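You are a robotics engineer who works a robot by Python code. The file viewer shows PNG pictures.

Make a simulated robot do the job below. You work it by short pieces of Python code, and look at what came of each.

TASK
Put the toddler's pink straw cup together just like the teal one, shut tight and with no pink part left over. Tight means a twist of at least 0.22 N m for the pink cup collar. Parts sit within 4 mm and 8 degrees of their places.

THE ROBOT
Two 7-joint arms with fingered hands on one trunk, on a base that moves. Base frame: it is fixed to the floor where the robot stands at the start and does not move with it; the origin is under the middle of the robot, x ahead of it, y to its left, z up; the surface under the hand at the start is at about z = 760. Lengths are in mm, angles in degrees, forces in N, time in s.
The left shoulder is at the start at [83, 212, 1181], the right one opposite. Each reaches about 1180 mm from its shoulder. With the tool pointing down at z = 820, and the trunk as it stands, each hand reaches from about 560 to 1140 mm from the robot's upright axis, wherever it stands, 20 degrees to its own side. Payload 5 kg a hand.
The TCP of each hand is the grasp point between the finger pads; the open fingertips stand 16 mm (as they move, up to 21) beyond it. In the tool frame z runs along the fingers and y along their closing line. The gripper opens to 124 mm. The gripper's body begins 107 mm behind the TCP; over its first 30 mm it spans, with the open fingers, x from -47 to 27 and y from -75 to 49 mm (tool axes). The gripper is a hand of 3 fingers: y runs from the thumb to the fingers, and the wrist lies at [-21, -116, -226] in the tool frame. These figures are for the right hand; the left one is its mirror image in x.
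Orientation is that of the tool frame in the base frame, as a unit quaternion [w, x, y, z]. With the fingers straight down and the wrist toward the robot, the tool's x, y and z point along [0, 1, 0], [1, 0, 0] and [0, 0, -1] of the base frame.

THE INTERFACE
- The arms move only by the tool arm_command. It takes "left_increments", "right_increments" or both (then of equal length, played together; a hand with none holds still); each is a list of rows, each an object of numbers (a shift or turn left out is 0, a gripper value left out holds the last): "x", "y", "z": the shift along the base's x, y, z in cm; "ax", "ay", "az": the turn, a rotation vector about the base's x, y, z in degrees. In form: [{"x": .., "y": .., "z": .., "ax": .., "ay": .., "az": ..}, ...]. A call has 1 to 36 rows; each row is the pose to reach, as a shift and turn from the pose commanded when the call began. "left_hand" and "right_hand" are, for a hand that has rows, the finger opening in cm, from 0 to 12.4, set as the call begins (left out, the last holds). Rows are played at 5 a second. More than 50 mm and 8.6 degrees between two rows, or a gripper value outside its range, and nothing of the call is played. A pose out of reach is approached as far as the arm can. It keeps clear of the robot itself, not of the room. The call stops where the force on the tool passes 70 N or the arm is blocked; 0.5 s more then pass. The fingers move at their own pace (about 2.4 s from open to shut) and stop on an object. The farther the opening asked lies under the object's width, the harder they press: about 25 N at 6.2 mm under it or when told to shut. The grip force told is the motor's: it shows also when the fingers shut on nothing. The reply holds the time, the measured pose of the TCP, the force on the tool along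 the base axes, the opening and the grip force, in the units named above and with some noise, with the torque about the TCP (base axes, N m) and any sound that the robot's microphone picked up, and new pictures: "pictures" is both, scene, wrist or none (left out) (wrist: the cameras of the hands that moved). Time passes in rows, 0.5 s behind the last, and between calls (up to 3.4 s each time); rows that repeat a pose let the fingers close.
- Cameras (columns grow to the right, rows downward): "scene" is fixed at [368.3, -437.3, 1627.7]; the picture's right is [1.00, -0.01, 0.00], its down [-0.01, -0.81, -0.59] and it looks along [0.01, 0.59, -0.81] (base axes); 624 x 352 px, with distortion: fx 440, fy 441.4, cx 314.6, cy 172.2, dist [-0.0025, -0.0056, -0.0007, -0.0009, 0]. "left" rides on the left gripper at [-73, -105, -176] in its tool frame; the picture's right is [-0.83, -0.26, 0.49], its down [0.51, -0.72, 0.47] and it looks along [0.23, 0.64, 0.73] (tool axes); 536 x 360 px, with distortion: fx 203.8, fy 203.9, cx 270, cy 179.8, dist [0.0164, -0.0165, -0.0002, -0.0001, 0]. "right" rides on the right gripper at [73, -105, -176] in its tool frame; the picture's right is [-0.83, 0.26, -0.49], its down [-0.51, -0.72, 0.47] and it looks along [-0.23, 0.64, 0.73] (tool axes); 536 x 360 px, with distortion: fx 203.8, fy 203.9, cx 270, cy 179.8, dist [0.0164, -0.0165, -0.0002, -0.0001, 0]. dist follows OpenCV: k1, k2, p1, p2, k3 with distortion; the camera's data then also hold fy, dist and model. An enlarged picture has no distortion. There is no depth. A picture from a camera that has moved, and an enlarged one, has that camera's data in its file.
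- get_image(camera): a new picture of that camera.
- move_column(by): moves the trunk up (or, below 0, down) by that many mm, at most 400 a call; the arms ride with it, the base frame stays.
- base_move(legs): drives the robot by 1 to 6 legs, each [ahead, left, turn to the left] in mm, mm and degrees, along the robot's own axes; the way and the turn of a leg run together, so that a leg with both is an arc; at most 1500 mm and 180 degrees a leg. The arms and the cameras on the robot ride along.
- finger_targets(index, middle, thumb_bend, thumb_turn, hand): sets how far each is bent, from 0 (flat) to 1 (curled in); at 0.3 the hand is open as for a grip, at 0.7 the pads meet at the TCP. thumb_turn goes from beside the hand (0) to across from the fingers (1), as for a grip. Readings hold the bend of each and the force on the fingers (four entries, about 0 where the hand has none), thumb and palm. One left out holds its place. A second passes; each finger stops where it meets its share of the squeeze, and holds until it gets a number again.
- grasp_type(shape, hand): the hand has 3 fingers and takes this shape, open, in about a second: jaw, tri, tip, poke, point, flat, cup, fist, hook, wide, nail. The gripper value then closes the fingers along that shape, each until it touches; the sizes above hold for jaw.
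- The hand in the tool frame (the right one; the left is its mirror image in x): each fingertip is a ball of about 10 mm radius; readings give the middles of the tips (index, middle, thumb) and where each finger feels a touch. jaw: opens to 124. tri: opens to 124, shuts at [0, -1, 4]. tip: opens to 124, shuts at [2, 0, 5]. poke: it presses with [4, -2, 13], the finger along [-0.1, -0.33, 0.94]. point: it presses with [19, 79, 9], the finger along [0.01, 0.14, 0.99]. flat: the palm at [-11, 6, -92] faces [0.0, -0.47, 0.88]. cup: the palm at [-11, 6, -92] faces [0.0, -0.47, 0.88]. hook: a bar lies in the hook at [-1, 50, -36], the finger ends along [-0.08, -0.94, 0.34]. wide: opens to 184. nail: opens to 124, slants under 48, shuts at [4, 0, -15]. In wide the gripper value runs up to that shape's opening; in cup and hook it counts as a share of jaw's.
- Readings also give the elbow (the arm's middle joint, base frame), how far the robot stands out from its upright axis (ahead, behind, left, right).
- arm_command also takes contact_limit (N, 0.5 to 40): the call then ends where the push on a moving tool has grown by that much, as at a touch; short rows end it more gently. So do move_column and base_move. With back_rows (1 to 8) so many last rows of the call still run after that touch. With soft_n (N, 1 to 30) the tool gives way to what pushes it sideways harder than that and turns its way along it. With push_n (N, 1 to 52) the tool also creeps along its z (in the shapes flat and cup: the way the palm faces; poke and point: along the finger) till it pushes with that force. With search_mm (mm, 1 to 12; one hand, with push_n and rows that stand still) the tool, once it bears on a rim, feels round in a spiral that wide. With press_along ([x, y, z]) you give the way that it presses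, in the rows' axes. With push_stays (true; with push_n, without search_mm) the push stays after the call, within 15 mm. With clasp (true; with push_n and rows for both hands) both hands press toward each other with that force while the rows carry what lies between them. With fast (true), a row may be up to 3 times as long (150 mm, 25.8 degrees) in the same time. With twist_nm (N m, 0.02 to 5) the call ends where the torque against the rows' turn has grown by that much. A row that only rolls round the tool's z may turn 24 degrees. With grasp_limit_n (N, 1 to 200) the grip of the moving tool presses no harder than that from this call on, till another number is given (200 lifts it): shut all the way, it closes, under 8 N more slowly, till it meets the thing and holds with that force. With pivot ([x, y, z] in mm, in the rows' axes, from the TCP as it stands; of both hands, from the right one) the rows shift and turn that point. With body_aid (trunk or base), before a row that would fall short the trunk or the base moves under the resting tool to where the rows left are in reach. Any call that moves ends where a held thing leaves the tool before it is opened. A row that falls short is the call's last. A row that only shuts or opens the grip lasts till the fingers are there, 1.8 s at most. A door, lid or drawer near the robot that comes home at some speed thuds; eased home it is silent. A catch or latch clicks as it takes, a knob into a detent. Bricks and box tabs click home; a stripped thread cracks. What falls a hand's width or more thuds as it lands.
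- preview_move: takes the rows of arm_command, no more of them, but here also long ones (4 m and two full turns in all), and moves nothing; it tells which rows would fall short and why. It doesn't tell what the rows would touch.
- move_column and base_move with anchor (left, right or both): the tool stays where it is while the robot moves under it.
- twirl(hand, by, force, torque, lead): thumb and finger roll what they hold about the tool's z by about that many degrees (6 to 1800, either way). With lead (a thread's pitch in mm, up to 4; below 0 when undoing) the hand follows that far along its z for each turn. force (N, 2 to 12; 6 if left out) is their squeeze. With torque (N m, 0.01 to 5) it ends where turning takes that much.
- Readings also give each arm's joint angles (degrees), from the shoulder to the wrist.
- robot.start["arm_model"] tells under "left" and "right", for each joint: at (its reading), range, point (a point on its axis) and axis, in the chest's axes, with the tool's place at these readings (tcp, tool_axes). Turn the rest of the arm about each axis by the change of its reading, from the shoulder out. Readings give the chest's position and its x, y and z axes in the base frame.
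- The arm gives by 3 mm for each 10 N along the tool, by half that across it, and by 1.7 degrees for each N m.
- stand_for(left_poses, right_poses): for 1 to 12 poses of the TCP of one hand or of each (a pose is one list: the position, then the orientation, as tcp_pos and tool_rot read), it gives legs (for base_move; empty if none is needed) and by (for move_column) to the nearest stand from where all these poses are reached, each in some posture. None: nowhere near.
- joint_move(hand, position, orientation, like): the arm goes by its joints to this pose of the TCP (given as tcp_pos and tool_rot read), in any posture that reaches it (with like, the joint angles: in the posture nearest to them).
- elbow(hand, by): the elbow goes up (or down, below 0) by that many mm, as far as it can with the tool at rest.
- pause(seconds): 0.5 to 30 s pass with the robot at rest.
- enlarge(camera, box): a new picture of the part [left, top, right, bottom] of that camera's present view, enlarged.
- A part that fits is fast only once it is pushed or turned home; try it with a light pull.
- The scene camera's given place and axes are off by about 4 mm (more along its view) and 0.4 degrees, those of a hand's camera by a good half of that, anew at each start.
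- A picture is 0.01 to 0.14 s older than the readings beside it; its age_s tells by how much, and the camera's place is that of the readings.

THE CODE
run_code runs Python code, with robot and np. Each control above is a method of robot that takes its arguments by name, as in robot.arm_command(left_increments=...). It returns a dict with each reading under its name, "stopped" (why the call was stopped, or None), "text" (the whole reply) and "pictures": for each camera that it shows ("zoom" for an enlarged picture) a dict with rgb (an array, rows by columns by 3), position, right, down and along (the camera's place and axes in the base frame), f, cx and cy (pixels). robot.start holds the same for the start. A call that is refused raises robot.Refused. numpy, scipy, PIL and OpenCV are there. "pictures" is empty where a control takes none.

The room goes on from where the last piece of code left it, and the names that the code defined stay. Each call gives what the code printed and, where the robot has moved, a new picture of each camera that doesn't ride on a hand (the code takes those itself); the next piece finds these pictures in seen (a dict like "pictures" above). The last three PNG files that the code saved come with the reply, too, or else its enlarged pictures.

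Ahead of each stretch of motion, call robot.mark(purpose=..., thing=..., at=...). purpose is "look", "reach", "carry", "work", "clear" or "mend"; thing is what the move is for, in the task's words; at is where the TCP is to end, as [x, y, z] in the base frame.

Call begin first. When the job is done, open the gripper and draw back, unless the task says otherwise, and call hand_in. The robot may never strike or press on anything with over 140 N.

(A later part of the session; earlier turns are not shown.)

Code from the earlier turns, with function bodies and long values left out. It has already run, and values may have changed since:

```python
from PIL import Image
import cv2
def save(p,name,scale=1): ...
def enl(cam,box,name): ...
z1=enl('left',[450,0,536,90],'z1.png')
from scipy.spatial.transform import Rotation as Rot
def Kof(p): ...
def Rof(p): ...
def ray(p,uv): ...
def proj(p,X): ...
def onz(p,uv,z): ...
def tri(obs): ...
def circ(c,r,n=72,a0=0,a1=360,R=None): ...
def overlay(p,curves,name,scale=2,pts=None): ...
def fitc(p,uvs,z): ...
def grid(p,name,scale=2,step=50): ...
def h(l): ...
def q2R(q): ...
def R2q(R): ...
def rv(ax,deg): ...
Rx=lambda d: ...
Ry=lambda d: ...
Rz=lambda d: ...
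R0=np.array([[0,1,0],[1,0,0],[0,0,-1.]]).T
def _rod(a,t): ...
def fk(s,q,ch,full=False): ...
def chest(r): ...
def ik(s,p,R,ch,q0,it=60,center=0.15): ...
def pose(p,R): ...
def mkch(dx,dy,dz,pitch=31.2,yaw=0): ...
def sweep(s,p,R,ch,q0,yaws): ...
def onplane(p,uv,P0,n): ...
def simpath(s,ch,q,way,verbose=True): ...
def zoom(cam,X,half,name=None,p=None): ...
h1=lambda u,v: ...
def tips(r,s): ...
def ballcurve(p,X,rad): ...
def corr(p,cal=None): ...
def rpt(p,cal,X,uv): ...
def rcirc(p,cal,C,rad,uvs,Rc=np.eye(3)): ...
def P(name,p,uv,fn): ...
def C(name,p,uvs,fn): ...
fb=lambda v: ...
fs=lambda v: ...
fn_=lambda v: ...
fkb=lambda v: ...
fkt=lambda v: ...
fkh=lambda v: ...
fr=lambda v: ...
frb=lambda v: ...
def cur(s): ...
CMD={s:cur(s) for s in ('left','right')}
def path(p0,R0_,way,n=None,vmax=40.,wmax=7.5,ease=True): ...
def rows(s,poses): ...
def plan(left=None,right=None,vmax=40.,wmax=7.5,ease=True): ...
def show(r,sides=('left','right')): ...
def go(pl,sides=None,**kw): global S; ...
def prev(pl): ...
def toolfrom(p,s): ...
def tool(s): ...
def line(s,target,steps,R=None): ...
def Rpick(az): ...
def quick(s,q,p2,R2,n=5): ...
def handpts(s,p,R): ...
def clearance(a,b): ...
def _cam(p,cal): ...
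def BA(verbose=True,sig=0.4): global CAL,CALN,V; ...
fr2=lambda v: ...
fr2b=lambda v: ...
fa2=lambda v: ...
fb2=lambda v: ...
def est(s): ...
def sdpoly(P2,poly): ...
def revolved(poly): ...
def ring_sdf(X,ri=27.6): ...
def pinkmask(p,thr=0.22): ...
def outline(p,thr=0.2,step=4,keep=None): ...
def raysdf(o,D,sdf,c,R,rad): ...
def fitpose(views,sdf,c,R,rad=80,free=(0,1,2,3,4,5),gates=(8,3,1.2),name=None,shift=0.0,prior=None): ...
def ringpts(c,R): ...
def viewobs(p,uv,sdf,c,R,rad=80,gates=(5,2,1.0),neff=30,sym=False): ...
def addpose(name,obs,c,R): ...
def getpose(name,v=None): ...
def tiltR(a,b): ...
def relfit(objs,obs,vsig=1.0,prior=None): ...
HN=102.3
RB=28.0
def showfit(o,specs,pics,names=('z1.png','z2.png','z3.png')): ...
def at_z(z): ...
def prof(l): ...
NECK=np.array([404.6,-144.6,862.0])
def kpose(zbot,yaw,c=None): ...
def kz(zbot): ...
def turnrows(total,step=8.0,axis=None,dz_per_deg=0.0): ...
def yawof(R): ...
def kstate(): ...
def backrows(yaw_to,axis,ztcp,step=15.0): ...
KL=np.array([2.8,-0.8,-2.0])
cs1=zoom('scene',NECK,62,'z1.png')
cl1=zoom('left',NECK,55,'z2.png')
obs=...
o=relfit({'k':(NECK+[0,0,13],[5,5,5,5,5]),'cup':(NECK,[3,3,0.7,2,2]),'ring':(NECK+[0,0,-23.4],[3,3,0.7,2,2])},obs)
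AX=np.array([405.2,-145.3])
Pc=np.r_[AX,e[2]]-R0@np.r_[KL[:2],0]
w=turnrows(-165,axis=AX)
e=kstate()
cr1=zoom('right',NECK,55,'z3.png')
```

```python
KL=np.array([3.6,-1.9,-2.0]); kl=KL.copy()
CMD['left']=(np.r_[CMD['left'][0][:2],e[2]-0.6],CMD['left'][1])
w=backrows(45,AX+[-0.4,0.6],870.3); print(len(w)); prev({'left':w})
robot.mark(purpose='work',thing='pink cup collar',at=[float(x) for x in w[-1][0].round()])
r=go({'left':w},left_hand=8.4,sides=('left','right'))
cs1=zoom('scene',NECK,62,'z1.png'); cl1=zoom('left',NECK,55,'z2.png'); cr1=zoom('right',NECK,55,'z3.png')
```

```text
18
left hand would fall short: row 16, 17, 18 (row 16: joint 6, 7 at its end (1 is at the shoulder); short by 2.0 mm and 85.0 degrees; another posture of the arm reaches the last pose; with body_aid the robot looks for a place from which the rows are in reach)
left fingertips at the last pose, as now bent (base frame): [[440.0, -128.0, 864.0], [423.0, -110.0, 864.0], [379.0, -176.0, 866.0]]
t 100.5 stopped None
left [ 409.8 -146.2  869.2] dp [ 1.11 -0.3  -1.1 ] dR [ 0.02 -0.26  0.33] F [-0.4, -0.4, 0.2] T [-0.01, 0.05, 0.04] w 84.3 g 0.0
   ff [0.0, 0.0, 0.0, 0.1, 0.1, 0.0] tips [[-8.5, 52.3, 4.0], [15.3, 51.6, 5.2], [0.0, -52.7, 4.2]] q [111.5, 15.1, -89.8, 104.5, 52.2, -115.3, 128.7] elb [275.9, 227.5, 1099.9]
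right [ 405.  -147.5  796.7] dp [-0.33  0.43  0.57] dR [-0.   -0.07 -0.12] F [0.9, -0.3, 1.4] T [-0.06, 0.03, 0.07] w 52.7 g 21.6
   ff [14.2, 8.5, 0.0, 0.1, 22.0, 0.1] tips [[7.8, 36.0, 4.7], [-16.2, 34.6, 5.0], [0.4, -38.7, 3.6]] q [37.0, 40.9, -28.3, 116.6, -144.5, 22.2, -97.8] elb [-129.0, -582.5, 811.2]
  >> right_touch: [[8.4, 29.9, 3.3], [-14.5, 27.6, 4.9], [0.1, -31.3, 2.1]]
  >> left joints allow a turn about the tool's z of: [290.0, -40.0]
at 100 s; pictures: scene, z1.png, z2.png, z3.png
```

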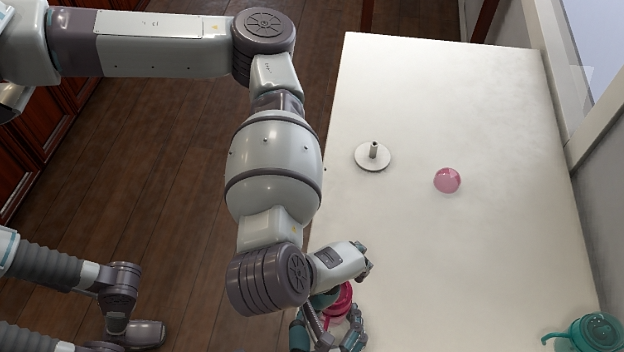

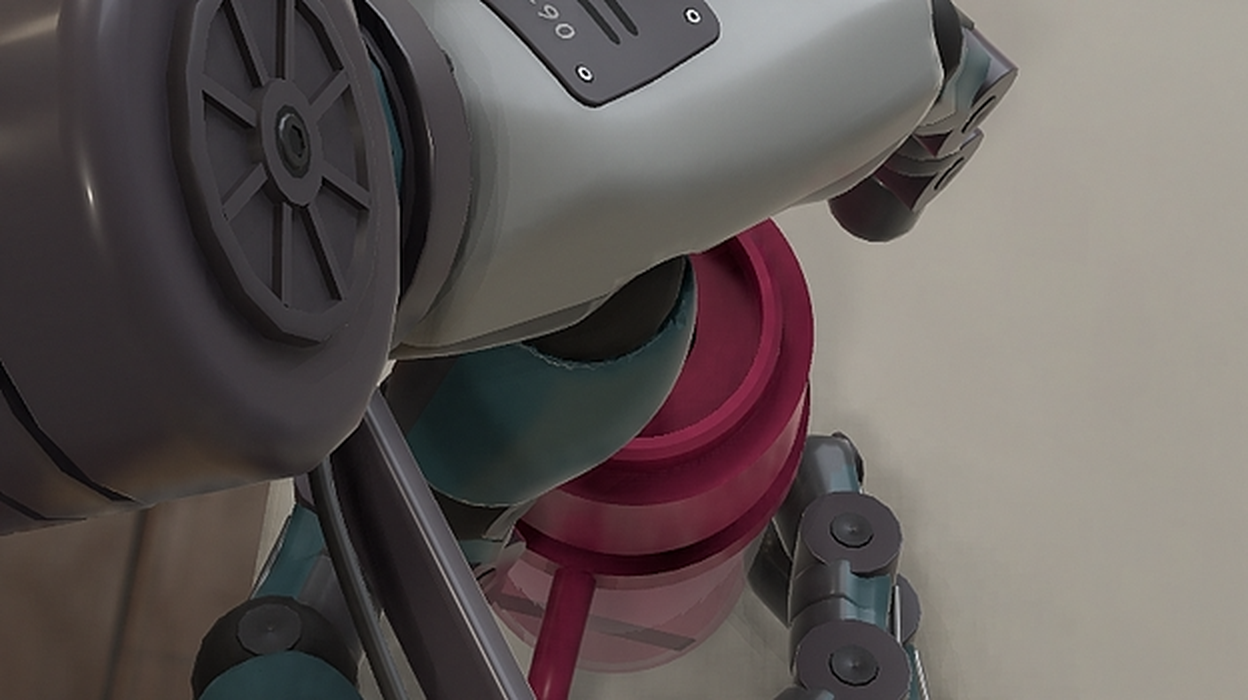

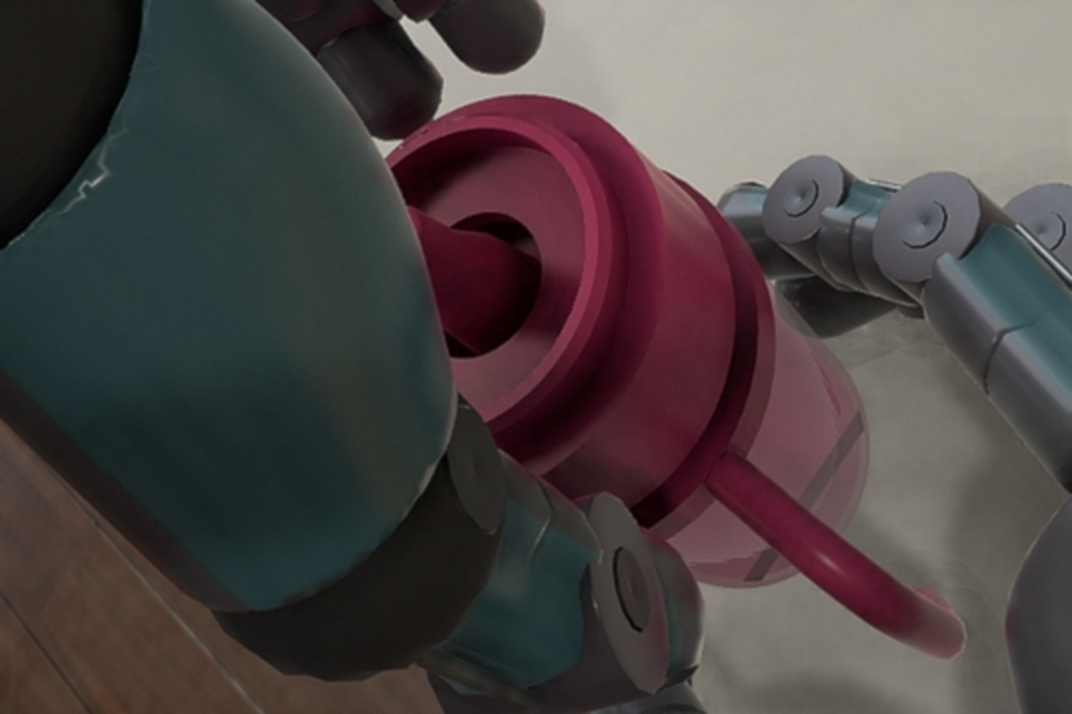

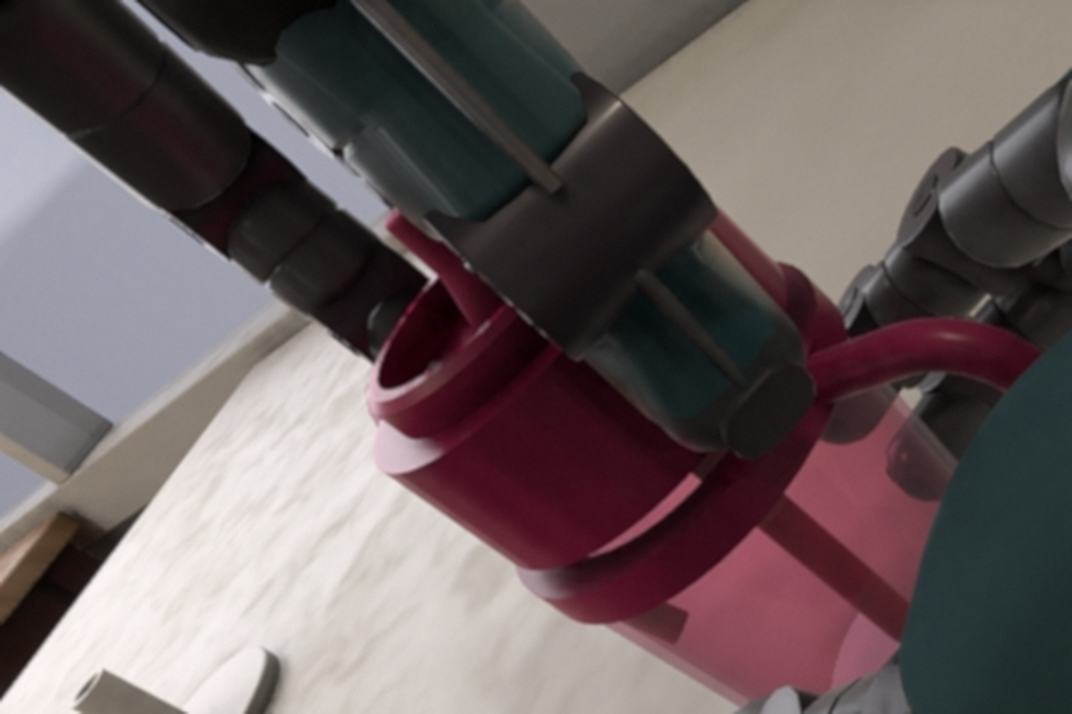

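```python
obs=[(cs1,'k',0,32.9,[(815,325),(785,235),(630,503),(720,479),(790,415)]),(cs1,'k',-26,32.9,[(630,554),(720,528),(540,529)]),
(cs1,'ring',3.5,35,[(620,576),(700,559)]),(cs1,'cup',-HN,RB,[(618,671),(705,628)]),
(cl1,'k',0,12,[(490,212),(541,268),(470,357)]),(cl1,'k',0,32.9,[(525,94),(600,119),(650,172),(664,245),(642,345),(592,425)]),(cl1,'k',-26,32.9,[(735,300),(715,405),(660,488)]),(cl1,'ring',3.5,35,[(758,320),(735,420),(670,512)]),(cl1,'cup',-HN,RB,[(870,445),(750,587)]),
(cr1,'k',0,32.9,[(374,455),(395,473),(470,427)]),(cr1,'k',-26,32.9,[(545,568),(620,535),(690,470)]),(cr1,'ring',3.5,35,[(785,264),(815,305),(517,570),(555,598)])]
o=relfit({'k':(NECK+[0,0,11],[5,5,5,2,2]),'cup':(NECK,[3,3,0.7,.5,.5]),'ring':(NECK+[0,0,-23.4],[3,3,0.7,.5,.5])},obs)
e=est('left'); print(e,(o['k'][0]-e)@cur('left')[1], 'gap',o['k'][0][2]-26-o['ring'][0][2]-3.5)
```

```text
k [ 405.37 -144.89  873.8 ] tilt [-1.27  0.78] sd [0.66 0.67 0.71 0.38 0.54]
cup [ 404.71 -144.4   861.89] tilt [0.09 0.01] sd [1.05 1.03 0.7  0.49 0.48]
ring [ 405.15 -145.1   839.09] tilt [-0.12  0.17] sd [0.71 0.67 0.65 0.39 0.46]
view offs [-0.8  0.   0.3  0.8  0.6  1.9  0.1 -0.7 -0.8]
res [('s', 'k', 0, 0.5), ('s', 'k', -26, 0.2), ('s', 'ring', 3.5, 0.6), ('s', 'cup', -102.3, 0.9), ('l', 'k', 0, 0.1), ('l', 'k', 0, 0.4), ('l', 'k', -26, 0.6), ('l', 'ring', 3.5, 0.5), ('l', 'cup', -102.3, 0.4), ('r', 'k', 0, 0.3), ('r', 'k', -26, 0.7), ('r', 'ring', 3.5, 0.3)]
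[ 409.12 -145.88  869.08] [ 3.35 -1.91 -4.73] gap 5.209117145325422
at 100 s; pictures: none, as the robot has not moved
```

```python
def oncyl(p,uv,ax,r_):
    q=corr(p); D=np.atleast_2d(ray(q,uv)); o_=q['position']; w=o_[:2]-ax; a=(D[:,:2]**2).sum(1); b=D[:,:2]@w; c=w@w-r_**2
    t=(-b-np.sqrt(np.maximum(b*b-a*c,0)))/a; return o_+D*t[:,None]
def unwrap(p,ax,r_,z0=830,z1=880,name='u.png',span=70):
    q=corr(p); a0=np.degrees(np.arctan2(*(q['position'][:2]-ax)[::-1]))
    A=np.radians(np.linspace(a0-span,a0+span,900)); Z=np.linspace(z1,z0,int((z1-z0)*12)+1)
    X=np.stack([ax[0]+r_*np.cos(A)[None]+0*Z[:,None],ax[1]+r_*np.sin(A)[None]+0*Z[:,None],Z[:,None]+0*A[None]],-1)
    uv=proj(q,X.reshape(-1,3)).reshape(len(Z),len(A),2).astype(np.float32)
    im=cv2.remap(np.asarray(q['rgb']).astype(np.uint8),uv[...,0],uv[...,1],cv2.INTER_CUBIC)
    im=np.clip((im/255.)**0.6*255,0,255).astype(np.uint8)
    for z in range(z0,z1+1):
        y=int(round((z1-z)*12)); cv2.line(im,(0,y),(25 if z%5==0 else 10,y),(0,255,0),1); cv2.line(im,(445,y),(460 if z%5==0 else 450,y),(0,255,0),1)
        if z%5==0: cv2.putText(im,str(z),(28,y+5),0,0.5,(0,255,0),1)
    Image.fromarray(im).save(name)
unwrap(cr1,AX,33.5,name='z1.png')
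```

```text
at 100 s; pictures: z1.png
```

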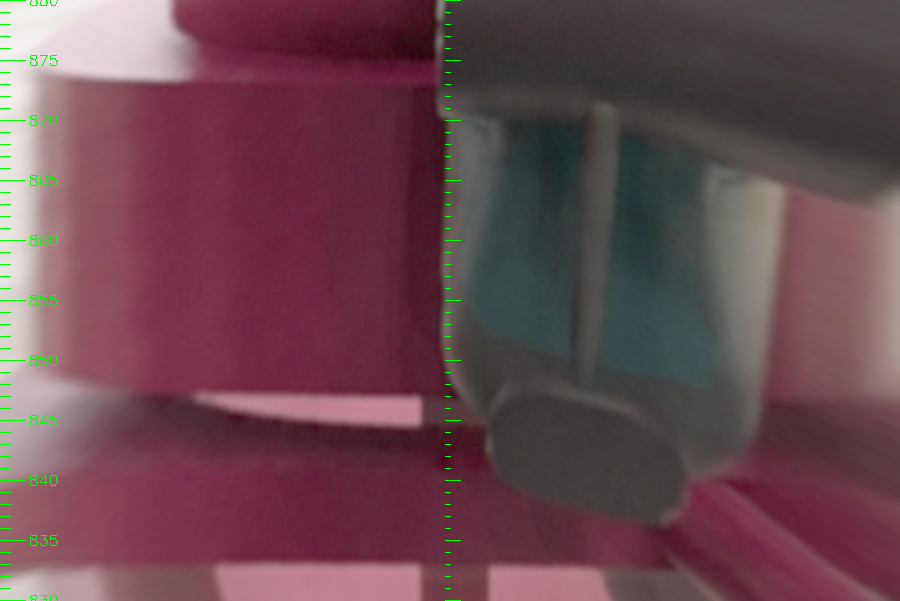

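```python
TAX=np.array([V['tx'],V['ty']])
tz=zoom('right',np.r_[TAX,845],75,'z2.png')
unwrap(tz,TAX,33.5,name='z1.png',z0=825,z1=880)
unwrap(z1,TAX,33.5,name='z3.png',z0=825,z1=880)
```

```text
at 100 s; pictures: z2.png, z1.png, z3.png
```

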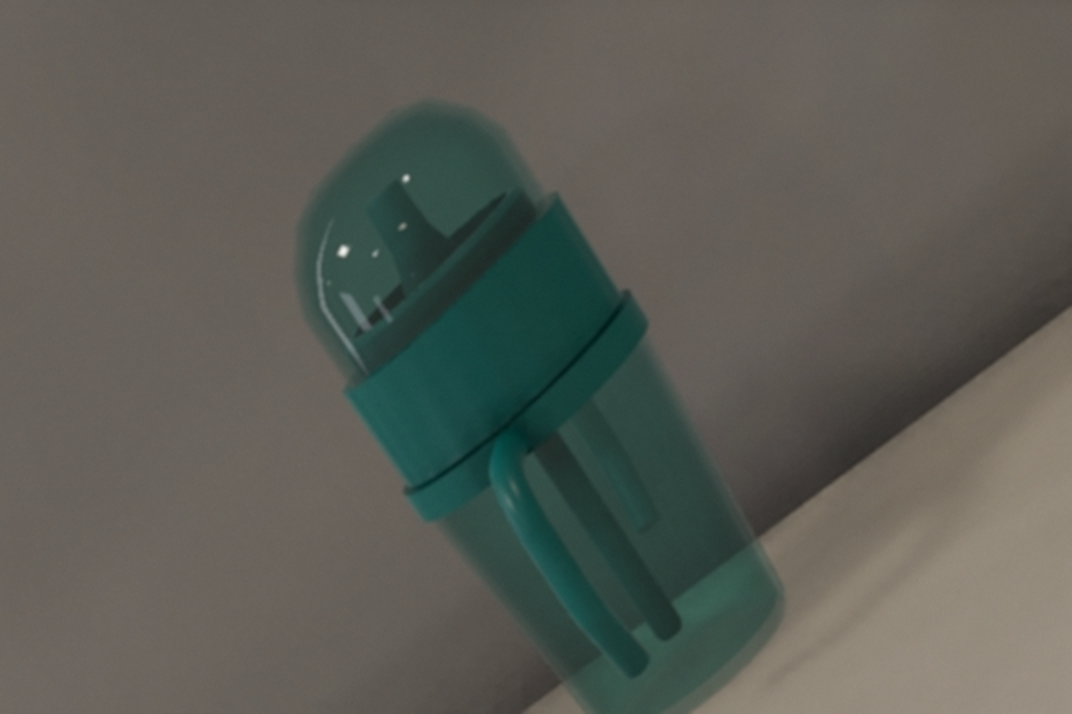

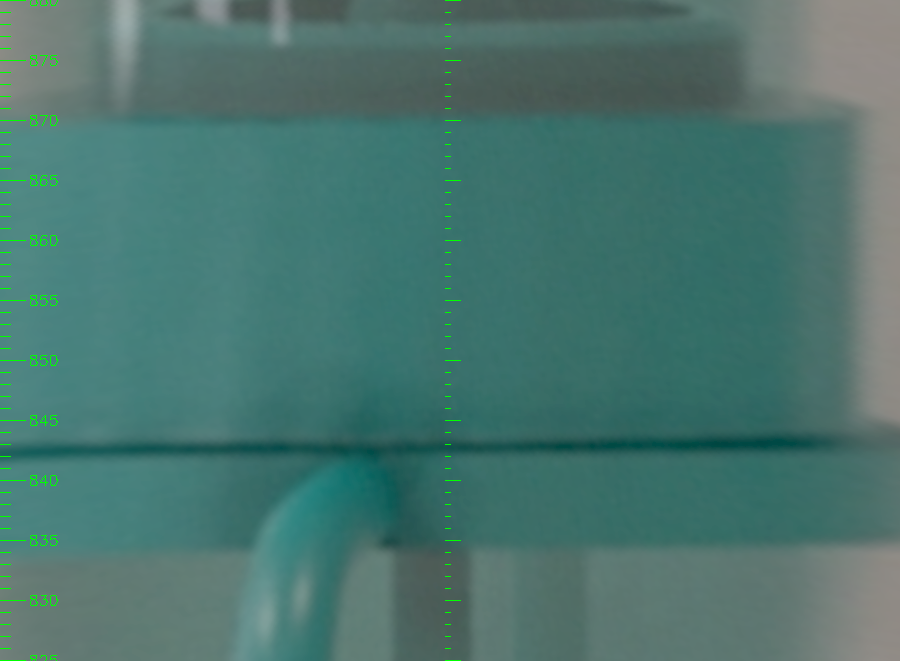

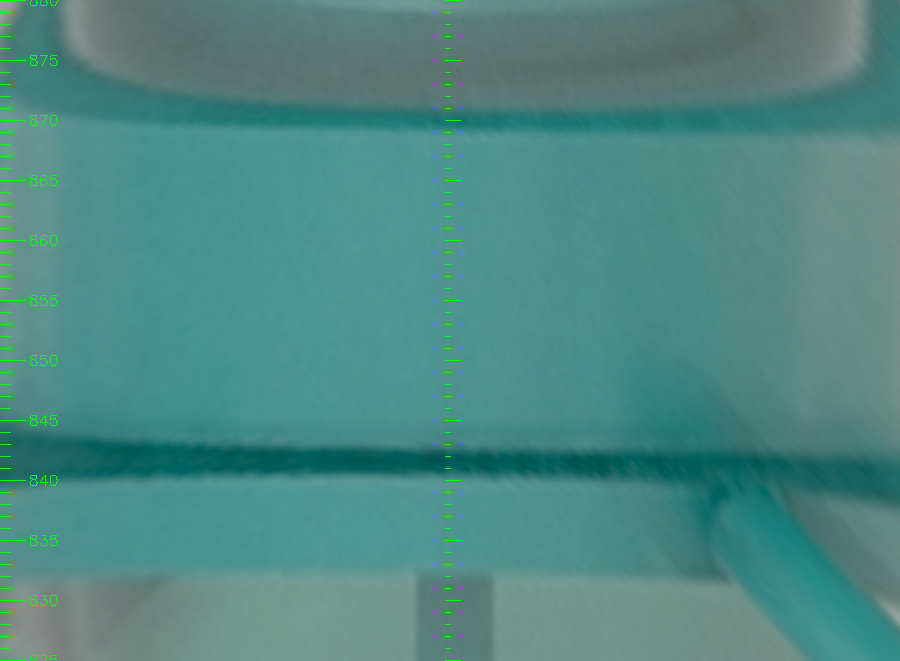

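```python
CMD['left']=(e.copy(),CMD['left'][1])
r=go({'left':[CMD['left']]*2},left_hand=0.0,grasp_limit_n=20,sides=('left','right'))
w=turnrows(-210,axis=AX); print(len(w))
pv=robot.preview_move(left_increments=rows('left',w))['text']; print(pv)
if 'every row' in pv:
    robot.mark(purpose='work',thing='pink cup collar',at=[float(x) for x in w[-1][0].round()])
    r=go({'left':w},push_n=3.0,twist_nm=0.15,sides=('left','right'))
    e=kstate()
    cr1=zoom('right',NECK,55,'z3.png'); unwrap(cr1,AX,33.5,name='z1.png')
```

```text
t 103.0 stopped None
left [ 409.5 -146.5  869. ] dp [ 0.38 -0.62 -0.08] dR [0.15 0.06 0.23] F [0.6, -0.9, 0.3] T [-0.02, 0.0, 0.05] w 55.6 g 20.0
   ff [11.3, 7.5, 0.0, 0.0, 19.0, 0.0] tips [[-9.3, 35.7, 4.5], [16.6, 36.0, 4.5], [-0.5, -41.9, 2.8]] q [111.4, 15.1, -89.8, 104.5, 52.2, -115.4, 128.5] elb [275.9, 227.5, 1099.9]
right [ 405.2 -147.5  796.8] dp [-0.13  0.43  0.67] dR [-0.   -0.07 -0.12] F [0.0, 0.5, 1.3] T [-0.04, -0.05, -0.05] w 52.5 g 22.2
   ff [14.1, 8.4, 0.0, 0.0, 22.4, 0.0] tips [[7.8, 36.0, 4.7], [-16.2, 34.6, 5.0], [0.4, -38.7, 3.6]] q [36.9, 40.8, -28.2, 116.6, -144.5, 22.3, -97.8] elb [-129.0, -582.5, 811.2]
  >> left_mean force: [0.13, -0.13, 0.13]
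  >> left_touch: [[-7.6, 28.5, 4.6], [15.0, 28.9, 4.6], [1.3, -33.3, 2.8]]
  >> right_mean force: [-0.06, 0.32, 1.18]
  >> right_touch: [[8.2, 29.6, 3.2], [-14.8, 28.5, 5.0], [-0.4, -30.7, 2.3]]
  >> left joints allow a turn about the tool's z of: [290.0, -40.0]
28
left hand would fall short: row 24, 25, 26, 27, 28 (row 24: joint 3, 7 at its end (1 is at the shoulder); short by 2.0 mm and 104.0 degrees; another posture of the arm reaches the last pose; with body_aid the robot looks for a place from which the rows are in reach)
left fingertips at the last pose, as now bent (base frame): [[366.0, -144.0, 864.0], [371.0, -168.0, 864.0], [442.0, -132.0, 866.0]]
at 103 s; pictures: scene
```

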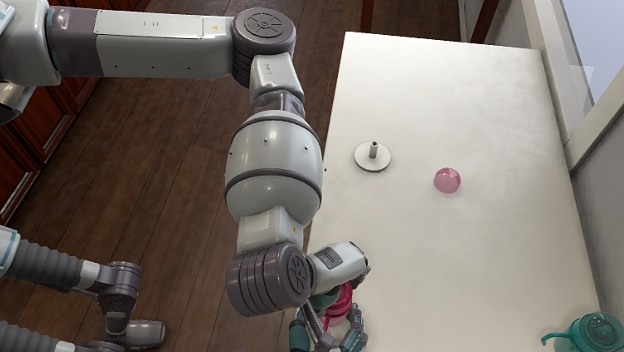

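```python
for tot in (-200,-190,-180,-170,-160):
    w=turnrows(tot,axis=AX); print(tot,robot.preview_move(left_increments=rows('left',w))['text'].split('\n')[0][:150])
```

```text
-200 left hand would fall short: row 24, 25, 26 (row 24: joint 3, 7 at its end (1 is at the shoulder); short by 1.0 mm and 100.0 degrees; another posture o
-190 left hand would fall short: row 24, 25 (row 24: joint 3, 7 at its end (1 is at the shoulder); short by 1.0 mm and 102.0 degrees; another posture of th
-180 every row is in reach
-170 every row is in reach
-160 every row is in reach
at 103 s; pictures: scene
```

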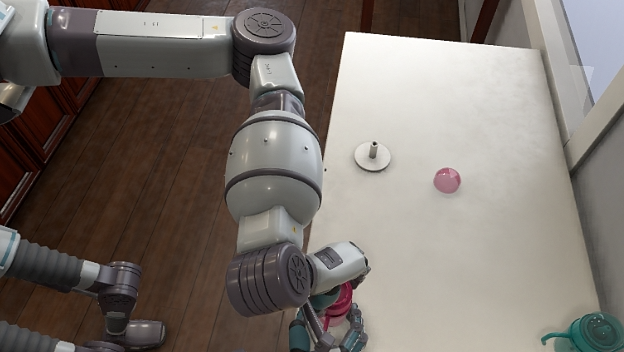

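```python
def rows(s,poses):
    p0,Rr=CMD[s]; o=[]; last=np.zeros(3)
    for p,R in poses:
        d=(np.array(p)-p0)/10; a=np.degrees(Rot.from_matrix(R@Rr.T).as_rotvec()); n=np.linalg.norm(a)
        if n>1e-6:
            b=a-360*a/n
            if np.linalg.norm(b-last)<np.linalg.norm(a-last): a=b
        last=a
        o.append(dict(x=float(d[0]),y=float(d[1]),z=float(d[2]),ax=float(a[0]),ay=float(a[1]),az=float(a[2])))
    return o
w=turnrows(-210,axis=AX)
pv=robot.preview_move(left_increments=rows('left',w))['text']; print(pv)
if 'every row' in pv:
    robot.mark(purpose='work',thing='pink cup collar',at=[float(x) for x in w[-1][0].round()])
    r=go({'left':w},push_n=3.0,twist_nm=0.15,sides=('left','right'))
    e=kstate()
    cr1=zoom('right',NECK,55,'z3.png'); unwrap(cr1,AX,33.5,name='z1.png')
```

```text
every row is in reach
left fingertips at the last pose, as now bent (base frame): [[366.0, -144.0, 864.0], [371.0, -168.0, 864.0], [442.0, -132.0, 866.0]]
t 109.0 stopped None
left [ 401.4 -142.6  866.6] dp [-0.7   0.24 -2.48] dR [-0.07 -0.09  0.11] F [-1.1, 1.6, 4.0] T [0.0, 0.01, 0.04] w 55.0 g 20.1
   ff [12.7, 7.8, 0.1, 0.1, 19.8, 0.0] tips [[-9.3, 35.7, 4.5], [16.6, 36.0, 4.5], [-0.8, -41.9, 3.5]] q [110.0, 16.1, -83.4, 77.1, 114.8, -98.9, -100.8] elb [272.3, 237.0, 1092.6]
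right [ 405.2 -148.   796.9] dp [-0.13 -0.07  0.77] dR [ 0.01  0.03 -0.25] F [1.4, -2.5, 1.0] T [-0.05, -0.05, -0.03] w 52.2 g 22.0
   ff [13.8, 8.8, 0.0, 0.0, 20.5, 0.1] tips [[7.8, 36.0, 4.7], [-16.2, 34.6, 5.0], [0.6, -38.3, 3.2]] q [37.0, 40.8, -28.2, 116.5, -144.5, 22.3, -97.8] elb [-129.0, -582.5, 811.2]
  >> left_touch: [[-6.4, 28.7, 5.3], [15.5, 28.9, 5.2], [0.3, -33.6, 2.6]]
  >> right_touch: [[8.4, 30.0, 3.3], [-14.6, 28.2, 4.4], [-0.7, -31.8, 1.9]]
  >> left joints allow a turn about the tool's z of: [80.0, -250.0]
yaw -164.9 collar bottom [ 404.6  -145.83  841.91]
at 109 s; pictures: scene, z3.png, z1.png
```

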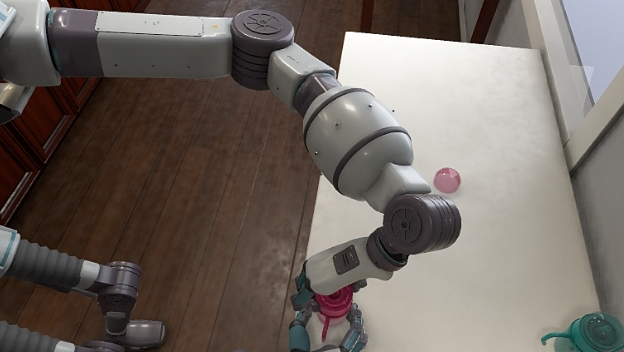

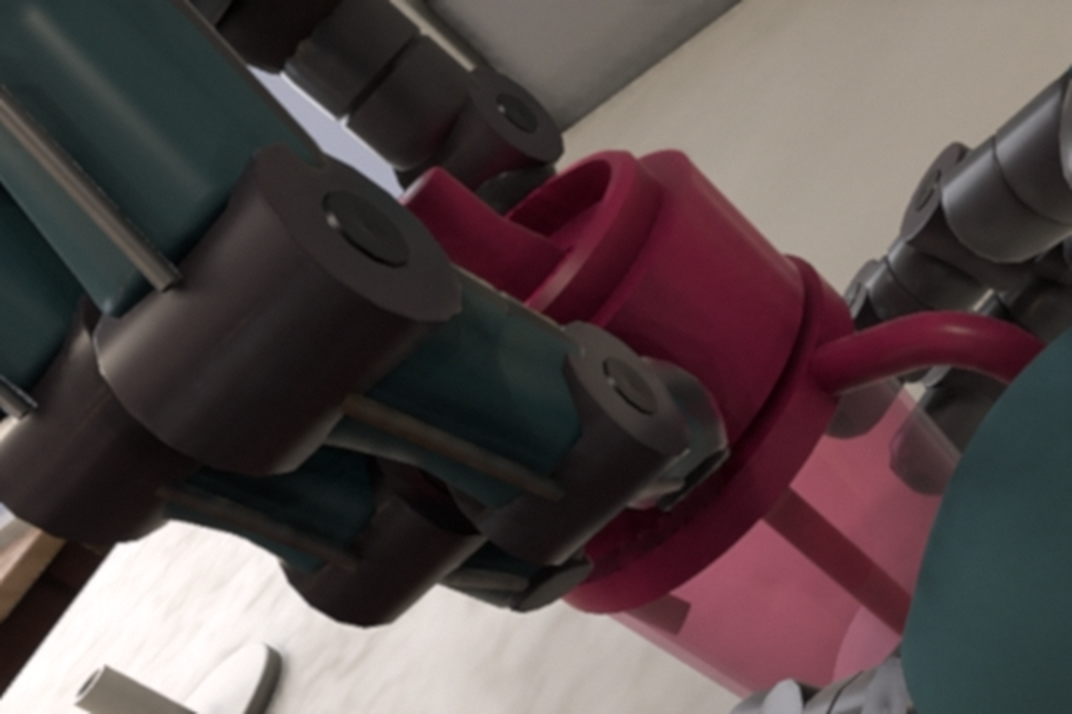

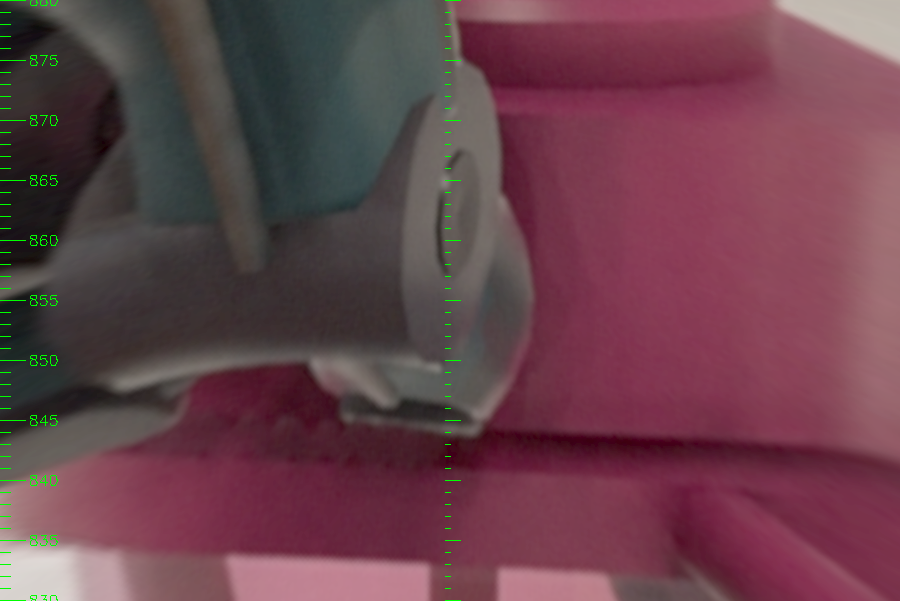

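```python
CMD['left']=(np.r_[CMD['left'][0][:2],e[2]-1.0],CMD['left'][1])
w=backrows(10,AX+[-0.2,0.6],867.5); print(len(w))
pv=robot.preview_move(left_increments=rows('left',w))['text']; print(pv)
if 'every row' in pv:
    robot.mark(purpose='work',thing='pink cup collar',at=[float(x) for x in w[-1][0].round()])
    r=go({'left':w},left_hand=8.4,sides=('left','right'))
    cs1=zoom('scene',NECK,62,'z1.png'); cr1=zoom('right',NECK,55,'z3.png'); unwrap(cr1,AX,33.5,name='z2.png')
    e=est('left'); print(e,(np.r_[AX,870.5]-e)@cur('left')[1])
```

```text
15
every row is in reach
left fingertips at the last pose, as now bent (base frame): [[443.0, -151.0, 862.0], [440.0, -126.0, 862.0], [366.0, -157.0, 864.0]]
t 114.5 stopped None
left [ 406.4 -149.8  867.2] dp [-1.1  -1.88 -0.3 ] dR [-0.06 -0.25 -0.02] F [1.1, -0.3, 0.1] T [-0.02, 0.01, 0.0] w 84.1 g 0.0
   ff [0.0, 0.0, 0.0, 0.1, 0.0, 0.0] tips [[-9.7, 50.6, 4.8], [16.1, 51.5, 5.0], [-0.2, -53.8, 3.5]] q [107.6, 23.3, -86.6, 113.5, 40.6, -98.4, 96.2] elb [253.9, 293.2, 1076.2]
right [ 404.9 -147.6  796.9] dp [-0.43  0.33  0.77] dR [ 0.01  0.06 -0.02] F [-0.1, 0.4, 1.3] T [-0.05, 0.06, -0.01] w 52.2 g 22.7
   ff [14.0, 7.4, 0.0, 0.0, 21.2, 0.0] tips [[7.8, 36.0, 4.7], [-14.5, 37.2, 4.6], [-1.1, -39.1, 2.9]] q [36.9, 40.8, -28.3, 116.5, -144.5, 22.3, -97.8] elb [-129.0, -582.5, 811.2]
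  >> right_touch: [[8.1, 29.9, 3.2], [-14.2, 27.5, 4.9], [-1.1, -31.0, 1.9]]
  >> left joints allow a turn about the tool's z of: [260.0, -80.0]
[ 406.79 -148.91  866.36] [ 3.82 -0.92 -4.15]
at 115 s; pictures: scene, z1.png, z3.png, z2.png
```

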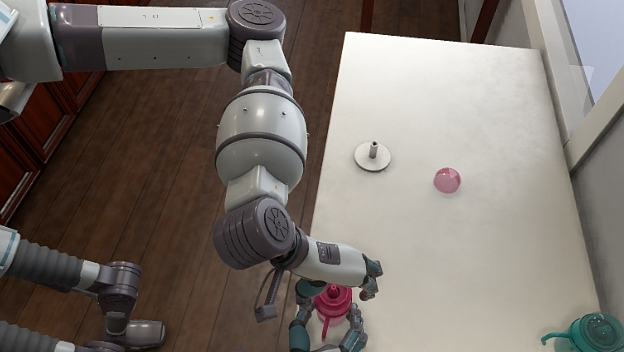

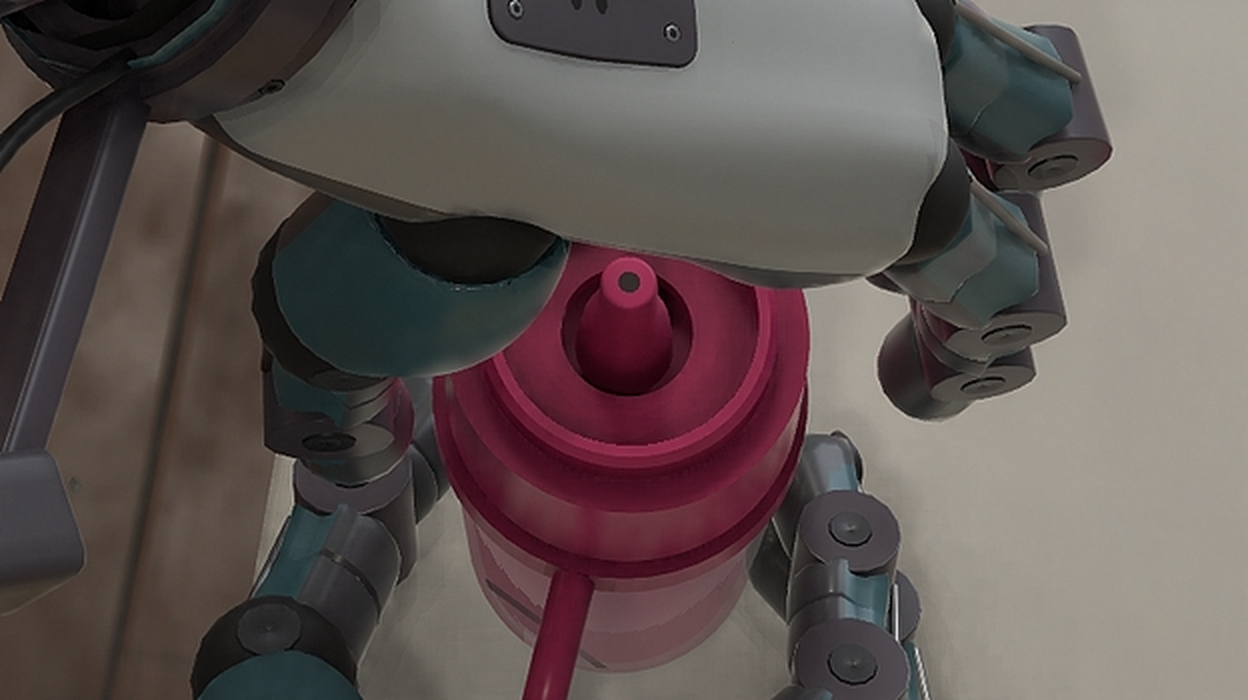

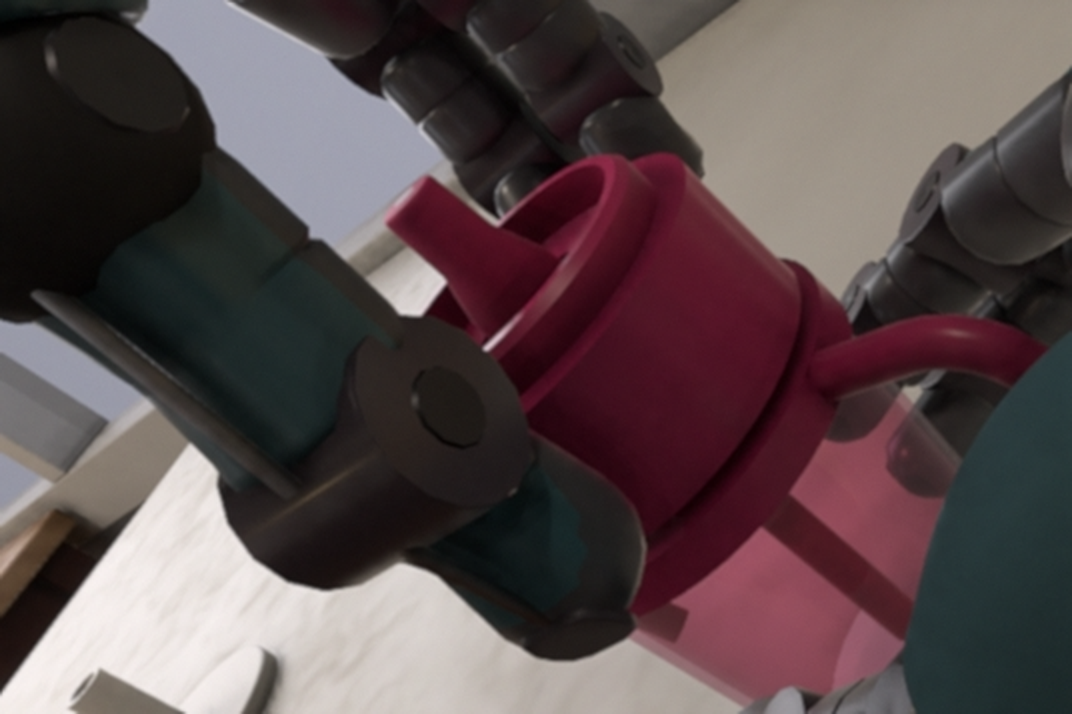

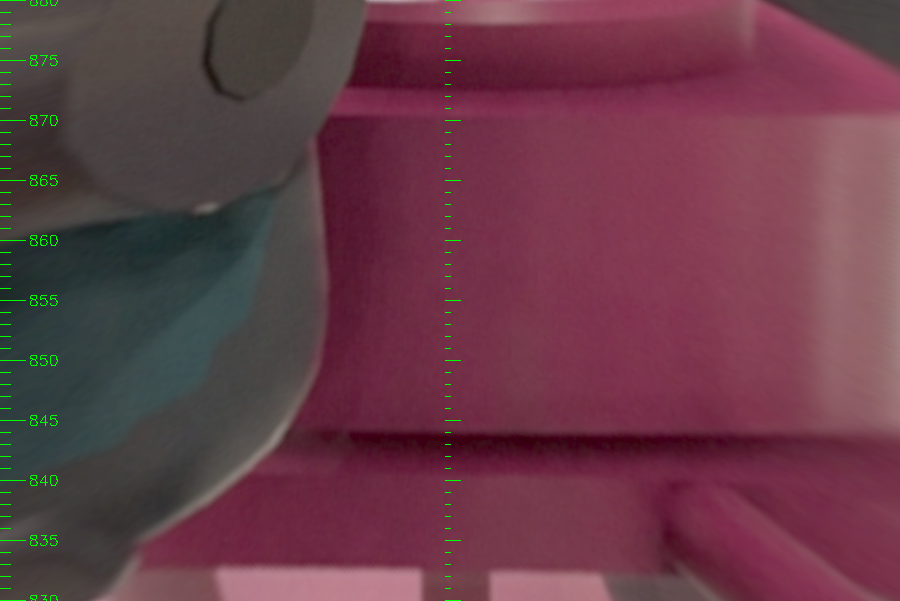

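```python
CMD['left']=(e.copy(),CMD['left'][1]); kl=np.array([3.6,-1.9,-4.2])
AX=np.array([404.8,-145.4])
r=go({'left':[CMD['left']]*2},left_hand=0.0,grasp_limit_n=20,sides=('left',))
def turnlist(A,axis):
    pc,Rc_=CMD['left']; c=np.r_[axis,pc[2]]
    return [(c+Rz(a)@(pc-c),Rz(a)@Rc_) for a in A]
A=-np.cumsum([4]+[8]*9+[6]*3+[3.5]*23); print(A[-1],len(A))
w=turnlist(A,AX)
pv=robot.preview_move(left_increments=rows('left',w))['text']; print(pv)
if 'every row' in pv:
    robot.mark(purpose='work',thing='pink cup collar',at=[float(x) for x in w[-1][0].round()])
    r=go({'left':w},push_n=3.0,twist_nm=0.15,sides=('left','right'))
    e=kstate()
    cr1=zoom('right',NECK,55,'z3.png'); unwrap(cr1,AX,33.5,name='z1.png')
```

```text
t 116.2 stopped None
left [ 406.3 -149.9  867. ] dp [-0.49 -0.99  0.64] dR [-0.06 -0.25 -0.02] F [0.0, -1.1, 0.2] T [-0.02, 0.02, 0.04] w 56.5 g 20.1
   ff [9.7, 5.0, 0.1, 0.0, 14.6, 0.0] tips [[-7.1, 36.1, 4.3], [15.9, 36.4, 4.0], [0.2, -42.0, 4.6]] q [107.6, 23.3, -86.6, 113.5, 40.6, -98.4, 96.2] elb [253.9, 293.2, 1076.2]
  >> left_mean force: [-0.19, -0.09, 0.08]
  >> left_touch: [[-6.3, 29.8, 5.6], [13.3, 29.3, 4.4], [1.3, -34.7, 3.8]]
  >> right_mean force: [-0.33, 0.18, 1.62]
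  >> right_touch: [[7.7, 30.3, 3.5], [-15.3, 28.5, 5.8], [0.3, -31.1, 1.8]]
  >> left joints allow a turn about the tool's z of: [260.0, -80.0]
-174.5 36
every row is in reach
left fingertips at the last pose, as now bent (base frame): [[366.0, -144.0, 862.0], [373.0, -167.0, 862.0], [443.0, -130.0, 863.0]]
t 124.0 stopped None
left [ 403.  -143.4  864.9] dp [ 0.52 -1.3  -1.46] dR [0.14 0.18 0.28] F [-2.4, 0.6, 3.5] T [-0.02, 0.07, 0.05] w 54.8 g 20.3
   ff [13.6, 8.8, 0.0, 0.0, 19.2, 0.0] tips [[-8.8, 34.3, 5.7], [15.9, 36.4, 4.0], [0.2, -42.0, 4.6]] q [107.5, 15.6, -79.8, 76.6, 112.3, -101.2, -99.6] elb [272.0, 231.3, 1076.0]
right [ 405.5 -147.8  796.8] dp [0.17 0.13 0.67] dR [ 0.01  0.03 -0.25] F [3.2, -1.7, -0.1] T [-0.04, 0.04, -0.05] w 52.1 g 21.8
   ff [14.7, 8.3, 0.1, 0.1, 19.7, 0.0] tips [[7.8, 36.0, 4.7], [-14.4, 34.9, 5.3], [0.0, -38.2, 3.2]] q [36.9, 40.8, -28.2, 116.5, -144.5, 22.3, -97.8] elb [-129.0, -582.5, 811.2]
  >> left_touch: [[-7.2, 29.1, 5.3], [14.2, 28.7, 4.8], [2.8, -35.2, 3.8]]
  >> right_touch: [[7.6, 30.3, 2.6], [-15.0, 28.2, 5.2], [-0.5, -30.0, 1.6]]
  >> left joints allow a turn about the tool's z of: [80.0, -250.0]
yaw -164.2 collar bottom [ 405.26 -145.99  842.97]
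at 124 s; pictures: scene, z3.png, z1.png
```

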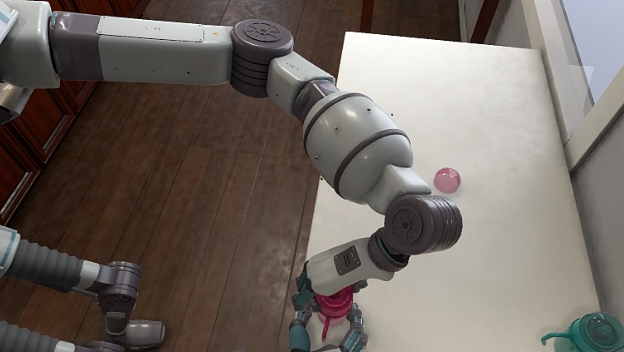

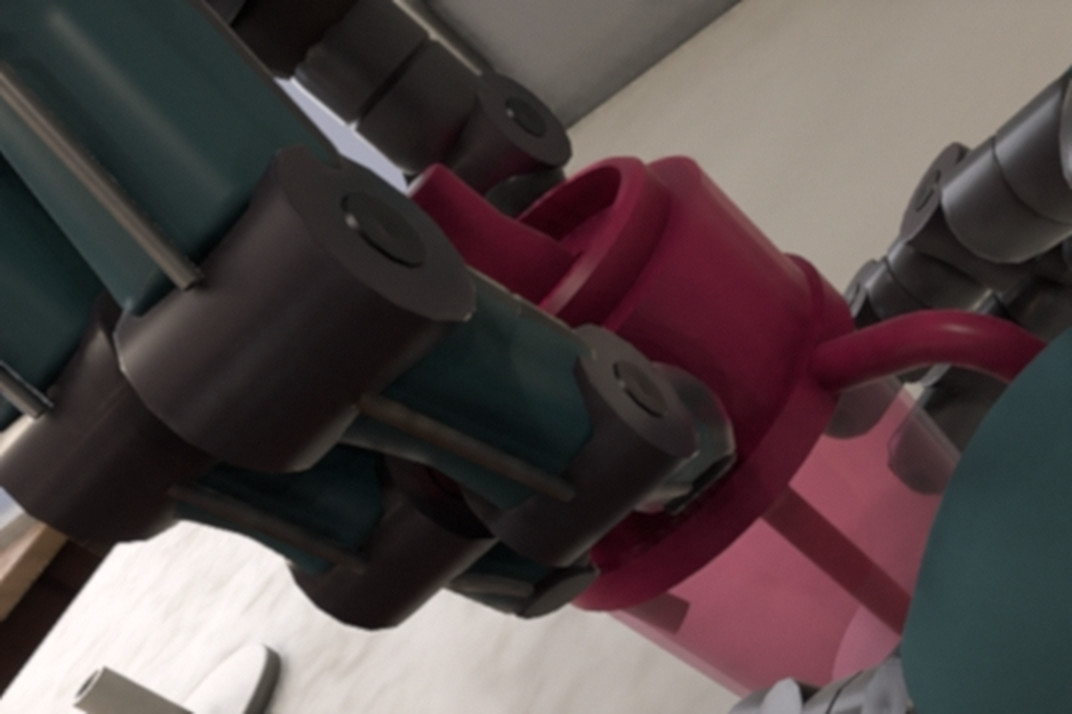

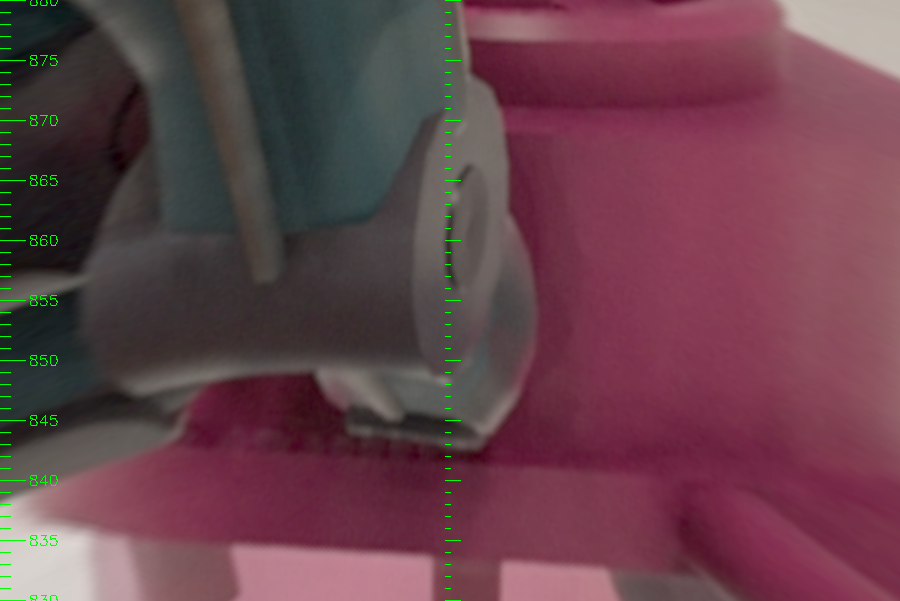

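```python
CMD['left']=(np.r_[CMD['left'][0][:2],e[2]-0.9],CMD['left'][1])
A=-np.cumsum([2.0]*18)
w=turnlist(A,AX)
w=[(p+np.array([-0.8,0.4,0])*min(1,(i+1)/4),R) for i,(p,R) in enumerate(w)]
pv=robot.preview_move(left_increments=rows('left',w))['text']; print(pv)
if 'every row' in pv:
    r=go({'left':w},push_n=3.0,twist_nm=0.2,sides=('left','right'))
    e=kstate()
    cr1=zoom('right',NECK,55,'z3.png')
```

```text
every row is in reach
left fingertips at the last pose, as now bent (base frame): [[375.0, -120.0, 859.0], [366.0, -143.0, 859.0], [444.0, -155.0, 860.0]]
t 127.0 stopped stopped in row 8 (left hand): the torque grew by the amount asked; the commanded pose is now the measured one
left [ 404.5 -140.2  864.6] dp [0.43 0.76 0.72] dR [ 0.31  0.36 22.77] F [-0.2, -0.6, 1.1] T [0.01, 0.03, 0.21] w 54.7 g 20.0
   ff [12.5, 8.3, 0.0, 0.0, 20.3, 0.1] tips [[-8.8, 34.3, 5.7], [15.4, 35.3, 4.8], [-1.3, -42.1, 3.5]] q [108.1, 12.9, -80.7, 74.5, 110.5, -108.1, -110.5] elb [274.2, 210.6, 1080.2]
right [ 405.7 -147.5  796.6] dp [0.37 0.43 0.47] dR [-0.22 -0.21 -0.86] F [0.5, 1.2, -0.3] T [-0.04, 0.02, -0.21] w 52.1 g 21.8
   ff [13.2, 8.0, 0.0, 0.1, 21.6, 0.1] tips [[7.8, 36.0, 4.7], [-14.4, 34.9, 5.3], [-0.4, -39.0, 2.7]] q [36.2, 39.9, -27.4, 116.7, -145.8, 23.0, -97.5] elb [-130.0, -576.6, 808.4]
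  >> left_touch: [[-5.9, 29.0, 5.0], [13.9, 28.9, 5.3], [1.4, -35.3, 3.6]]
  >> right_touch: [[8.4, 30.0, 3.8], [-15.4, 28.5, 5.9], [0.4, -29.8, 1.7]]
  >> left joints allow a turn about the tool's z of: [70.0, -260.0]
  >> stopped in row 8 (left hand): the torque grew by the amount asked; the commanded pose is now the measured one
yaw -177.7 collar bottom [ 404.91 -144.86  842.  ]
at 127 s; pictures: scene, z3.png
```

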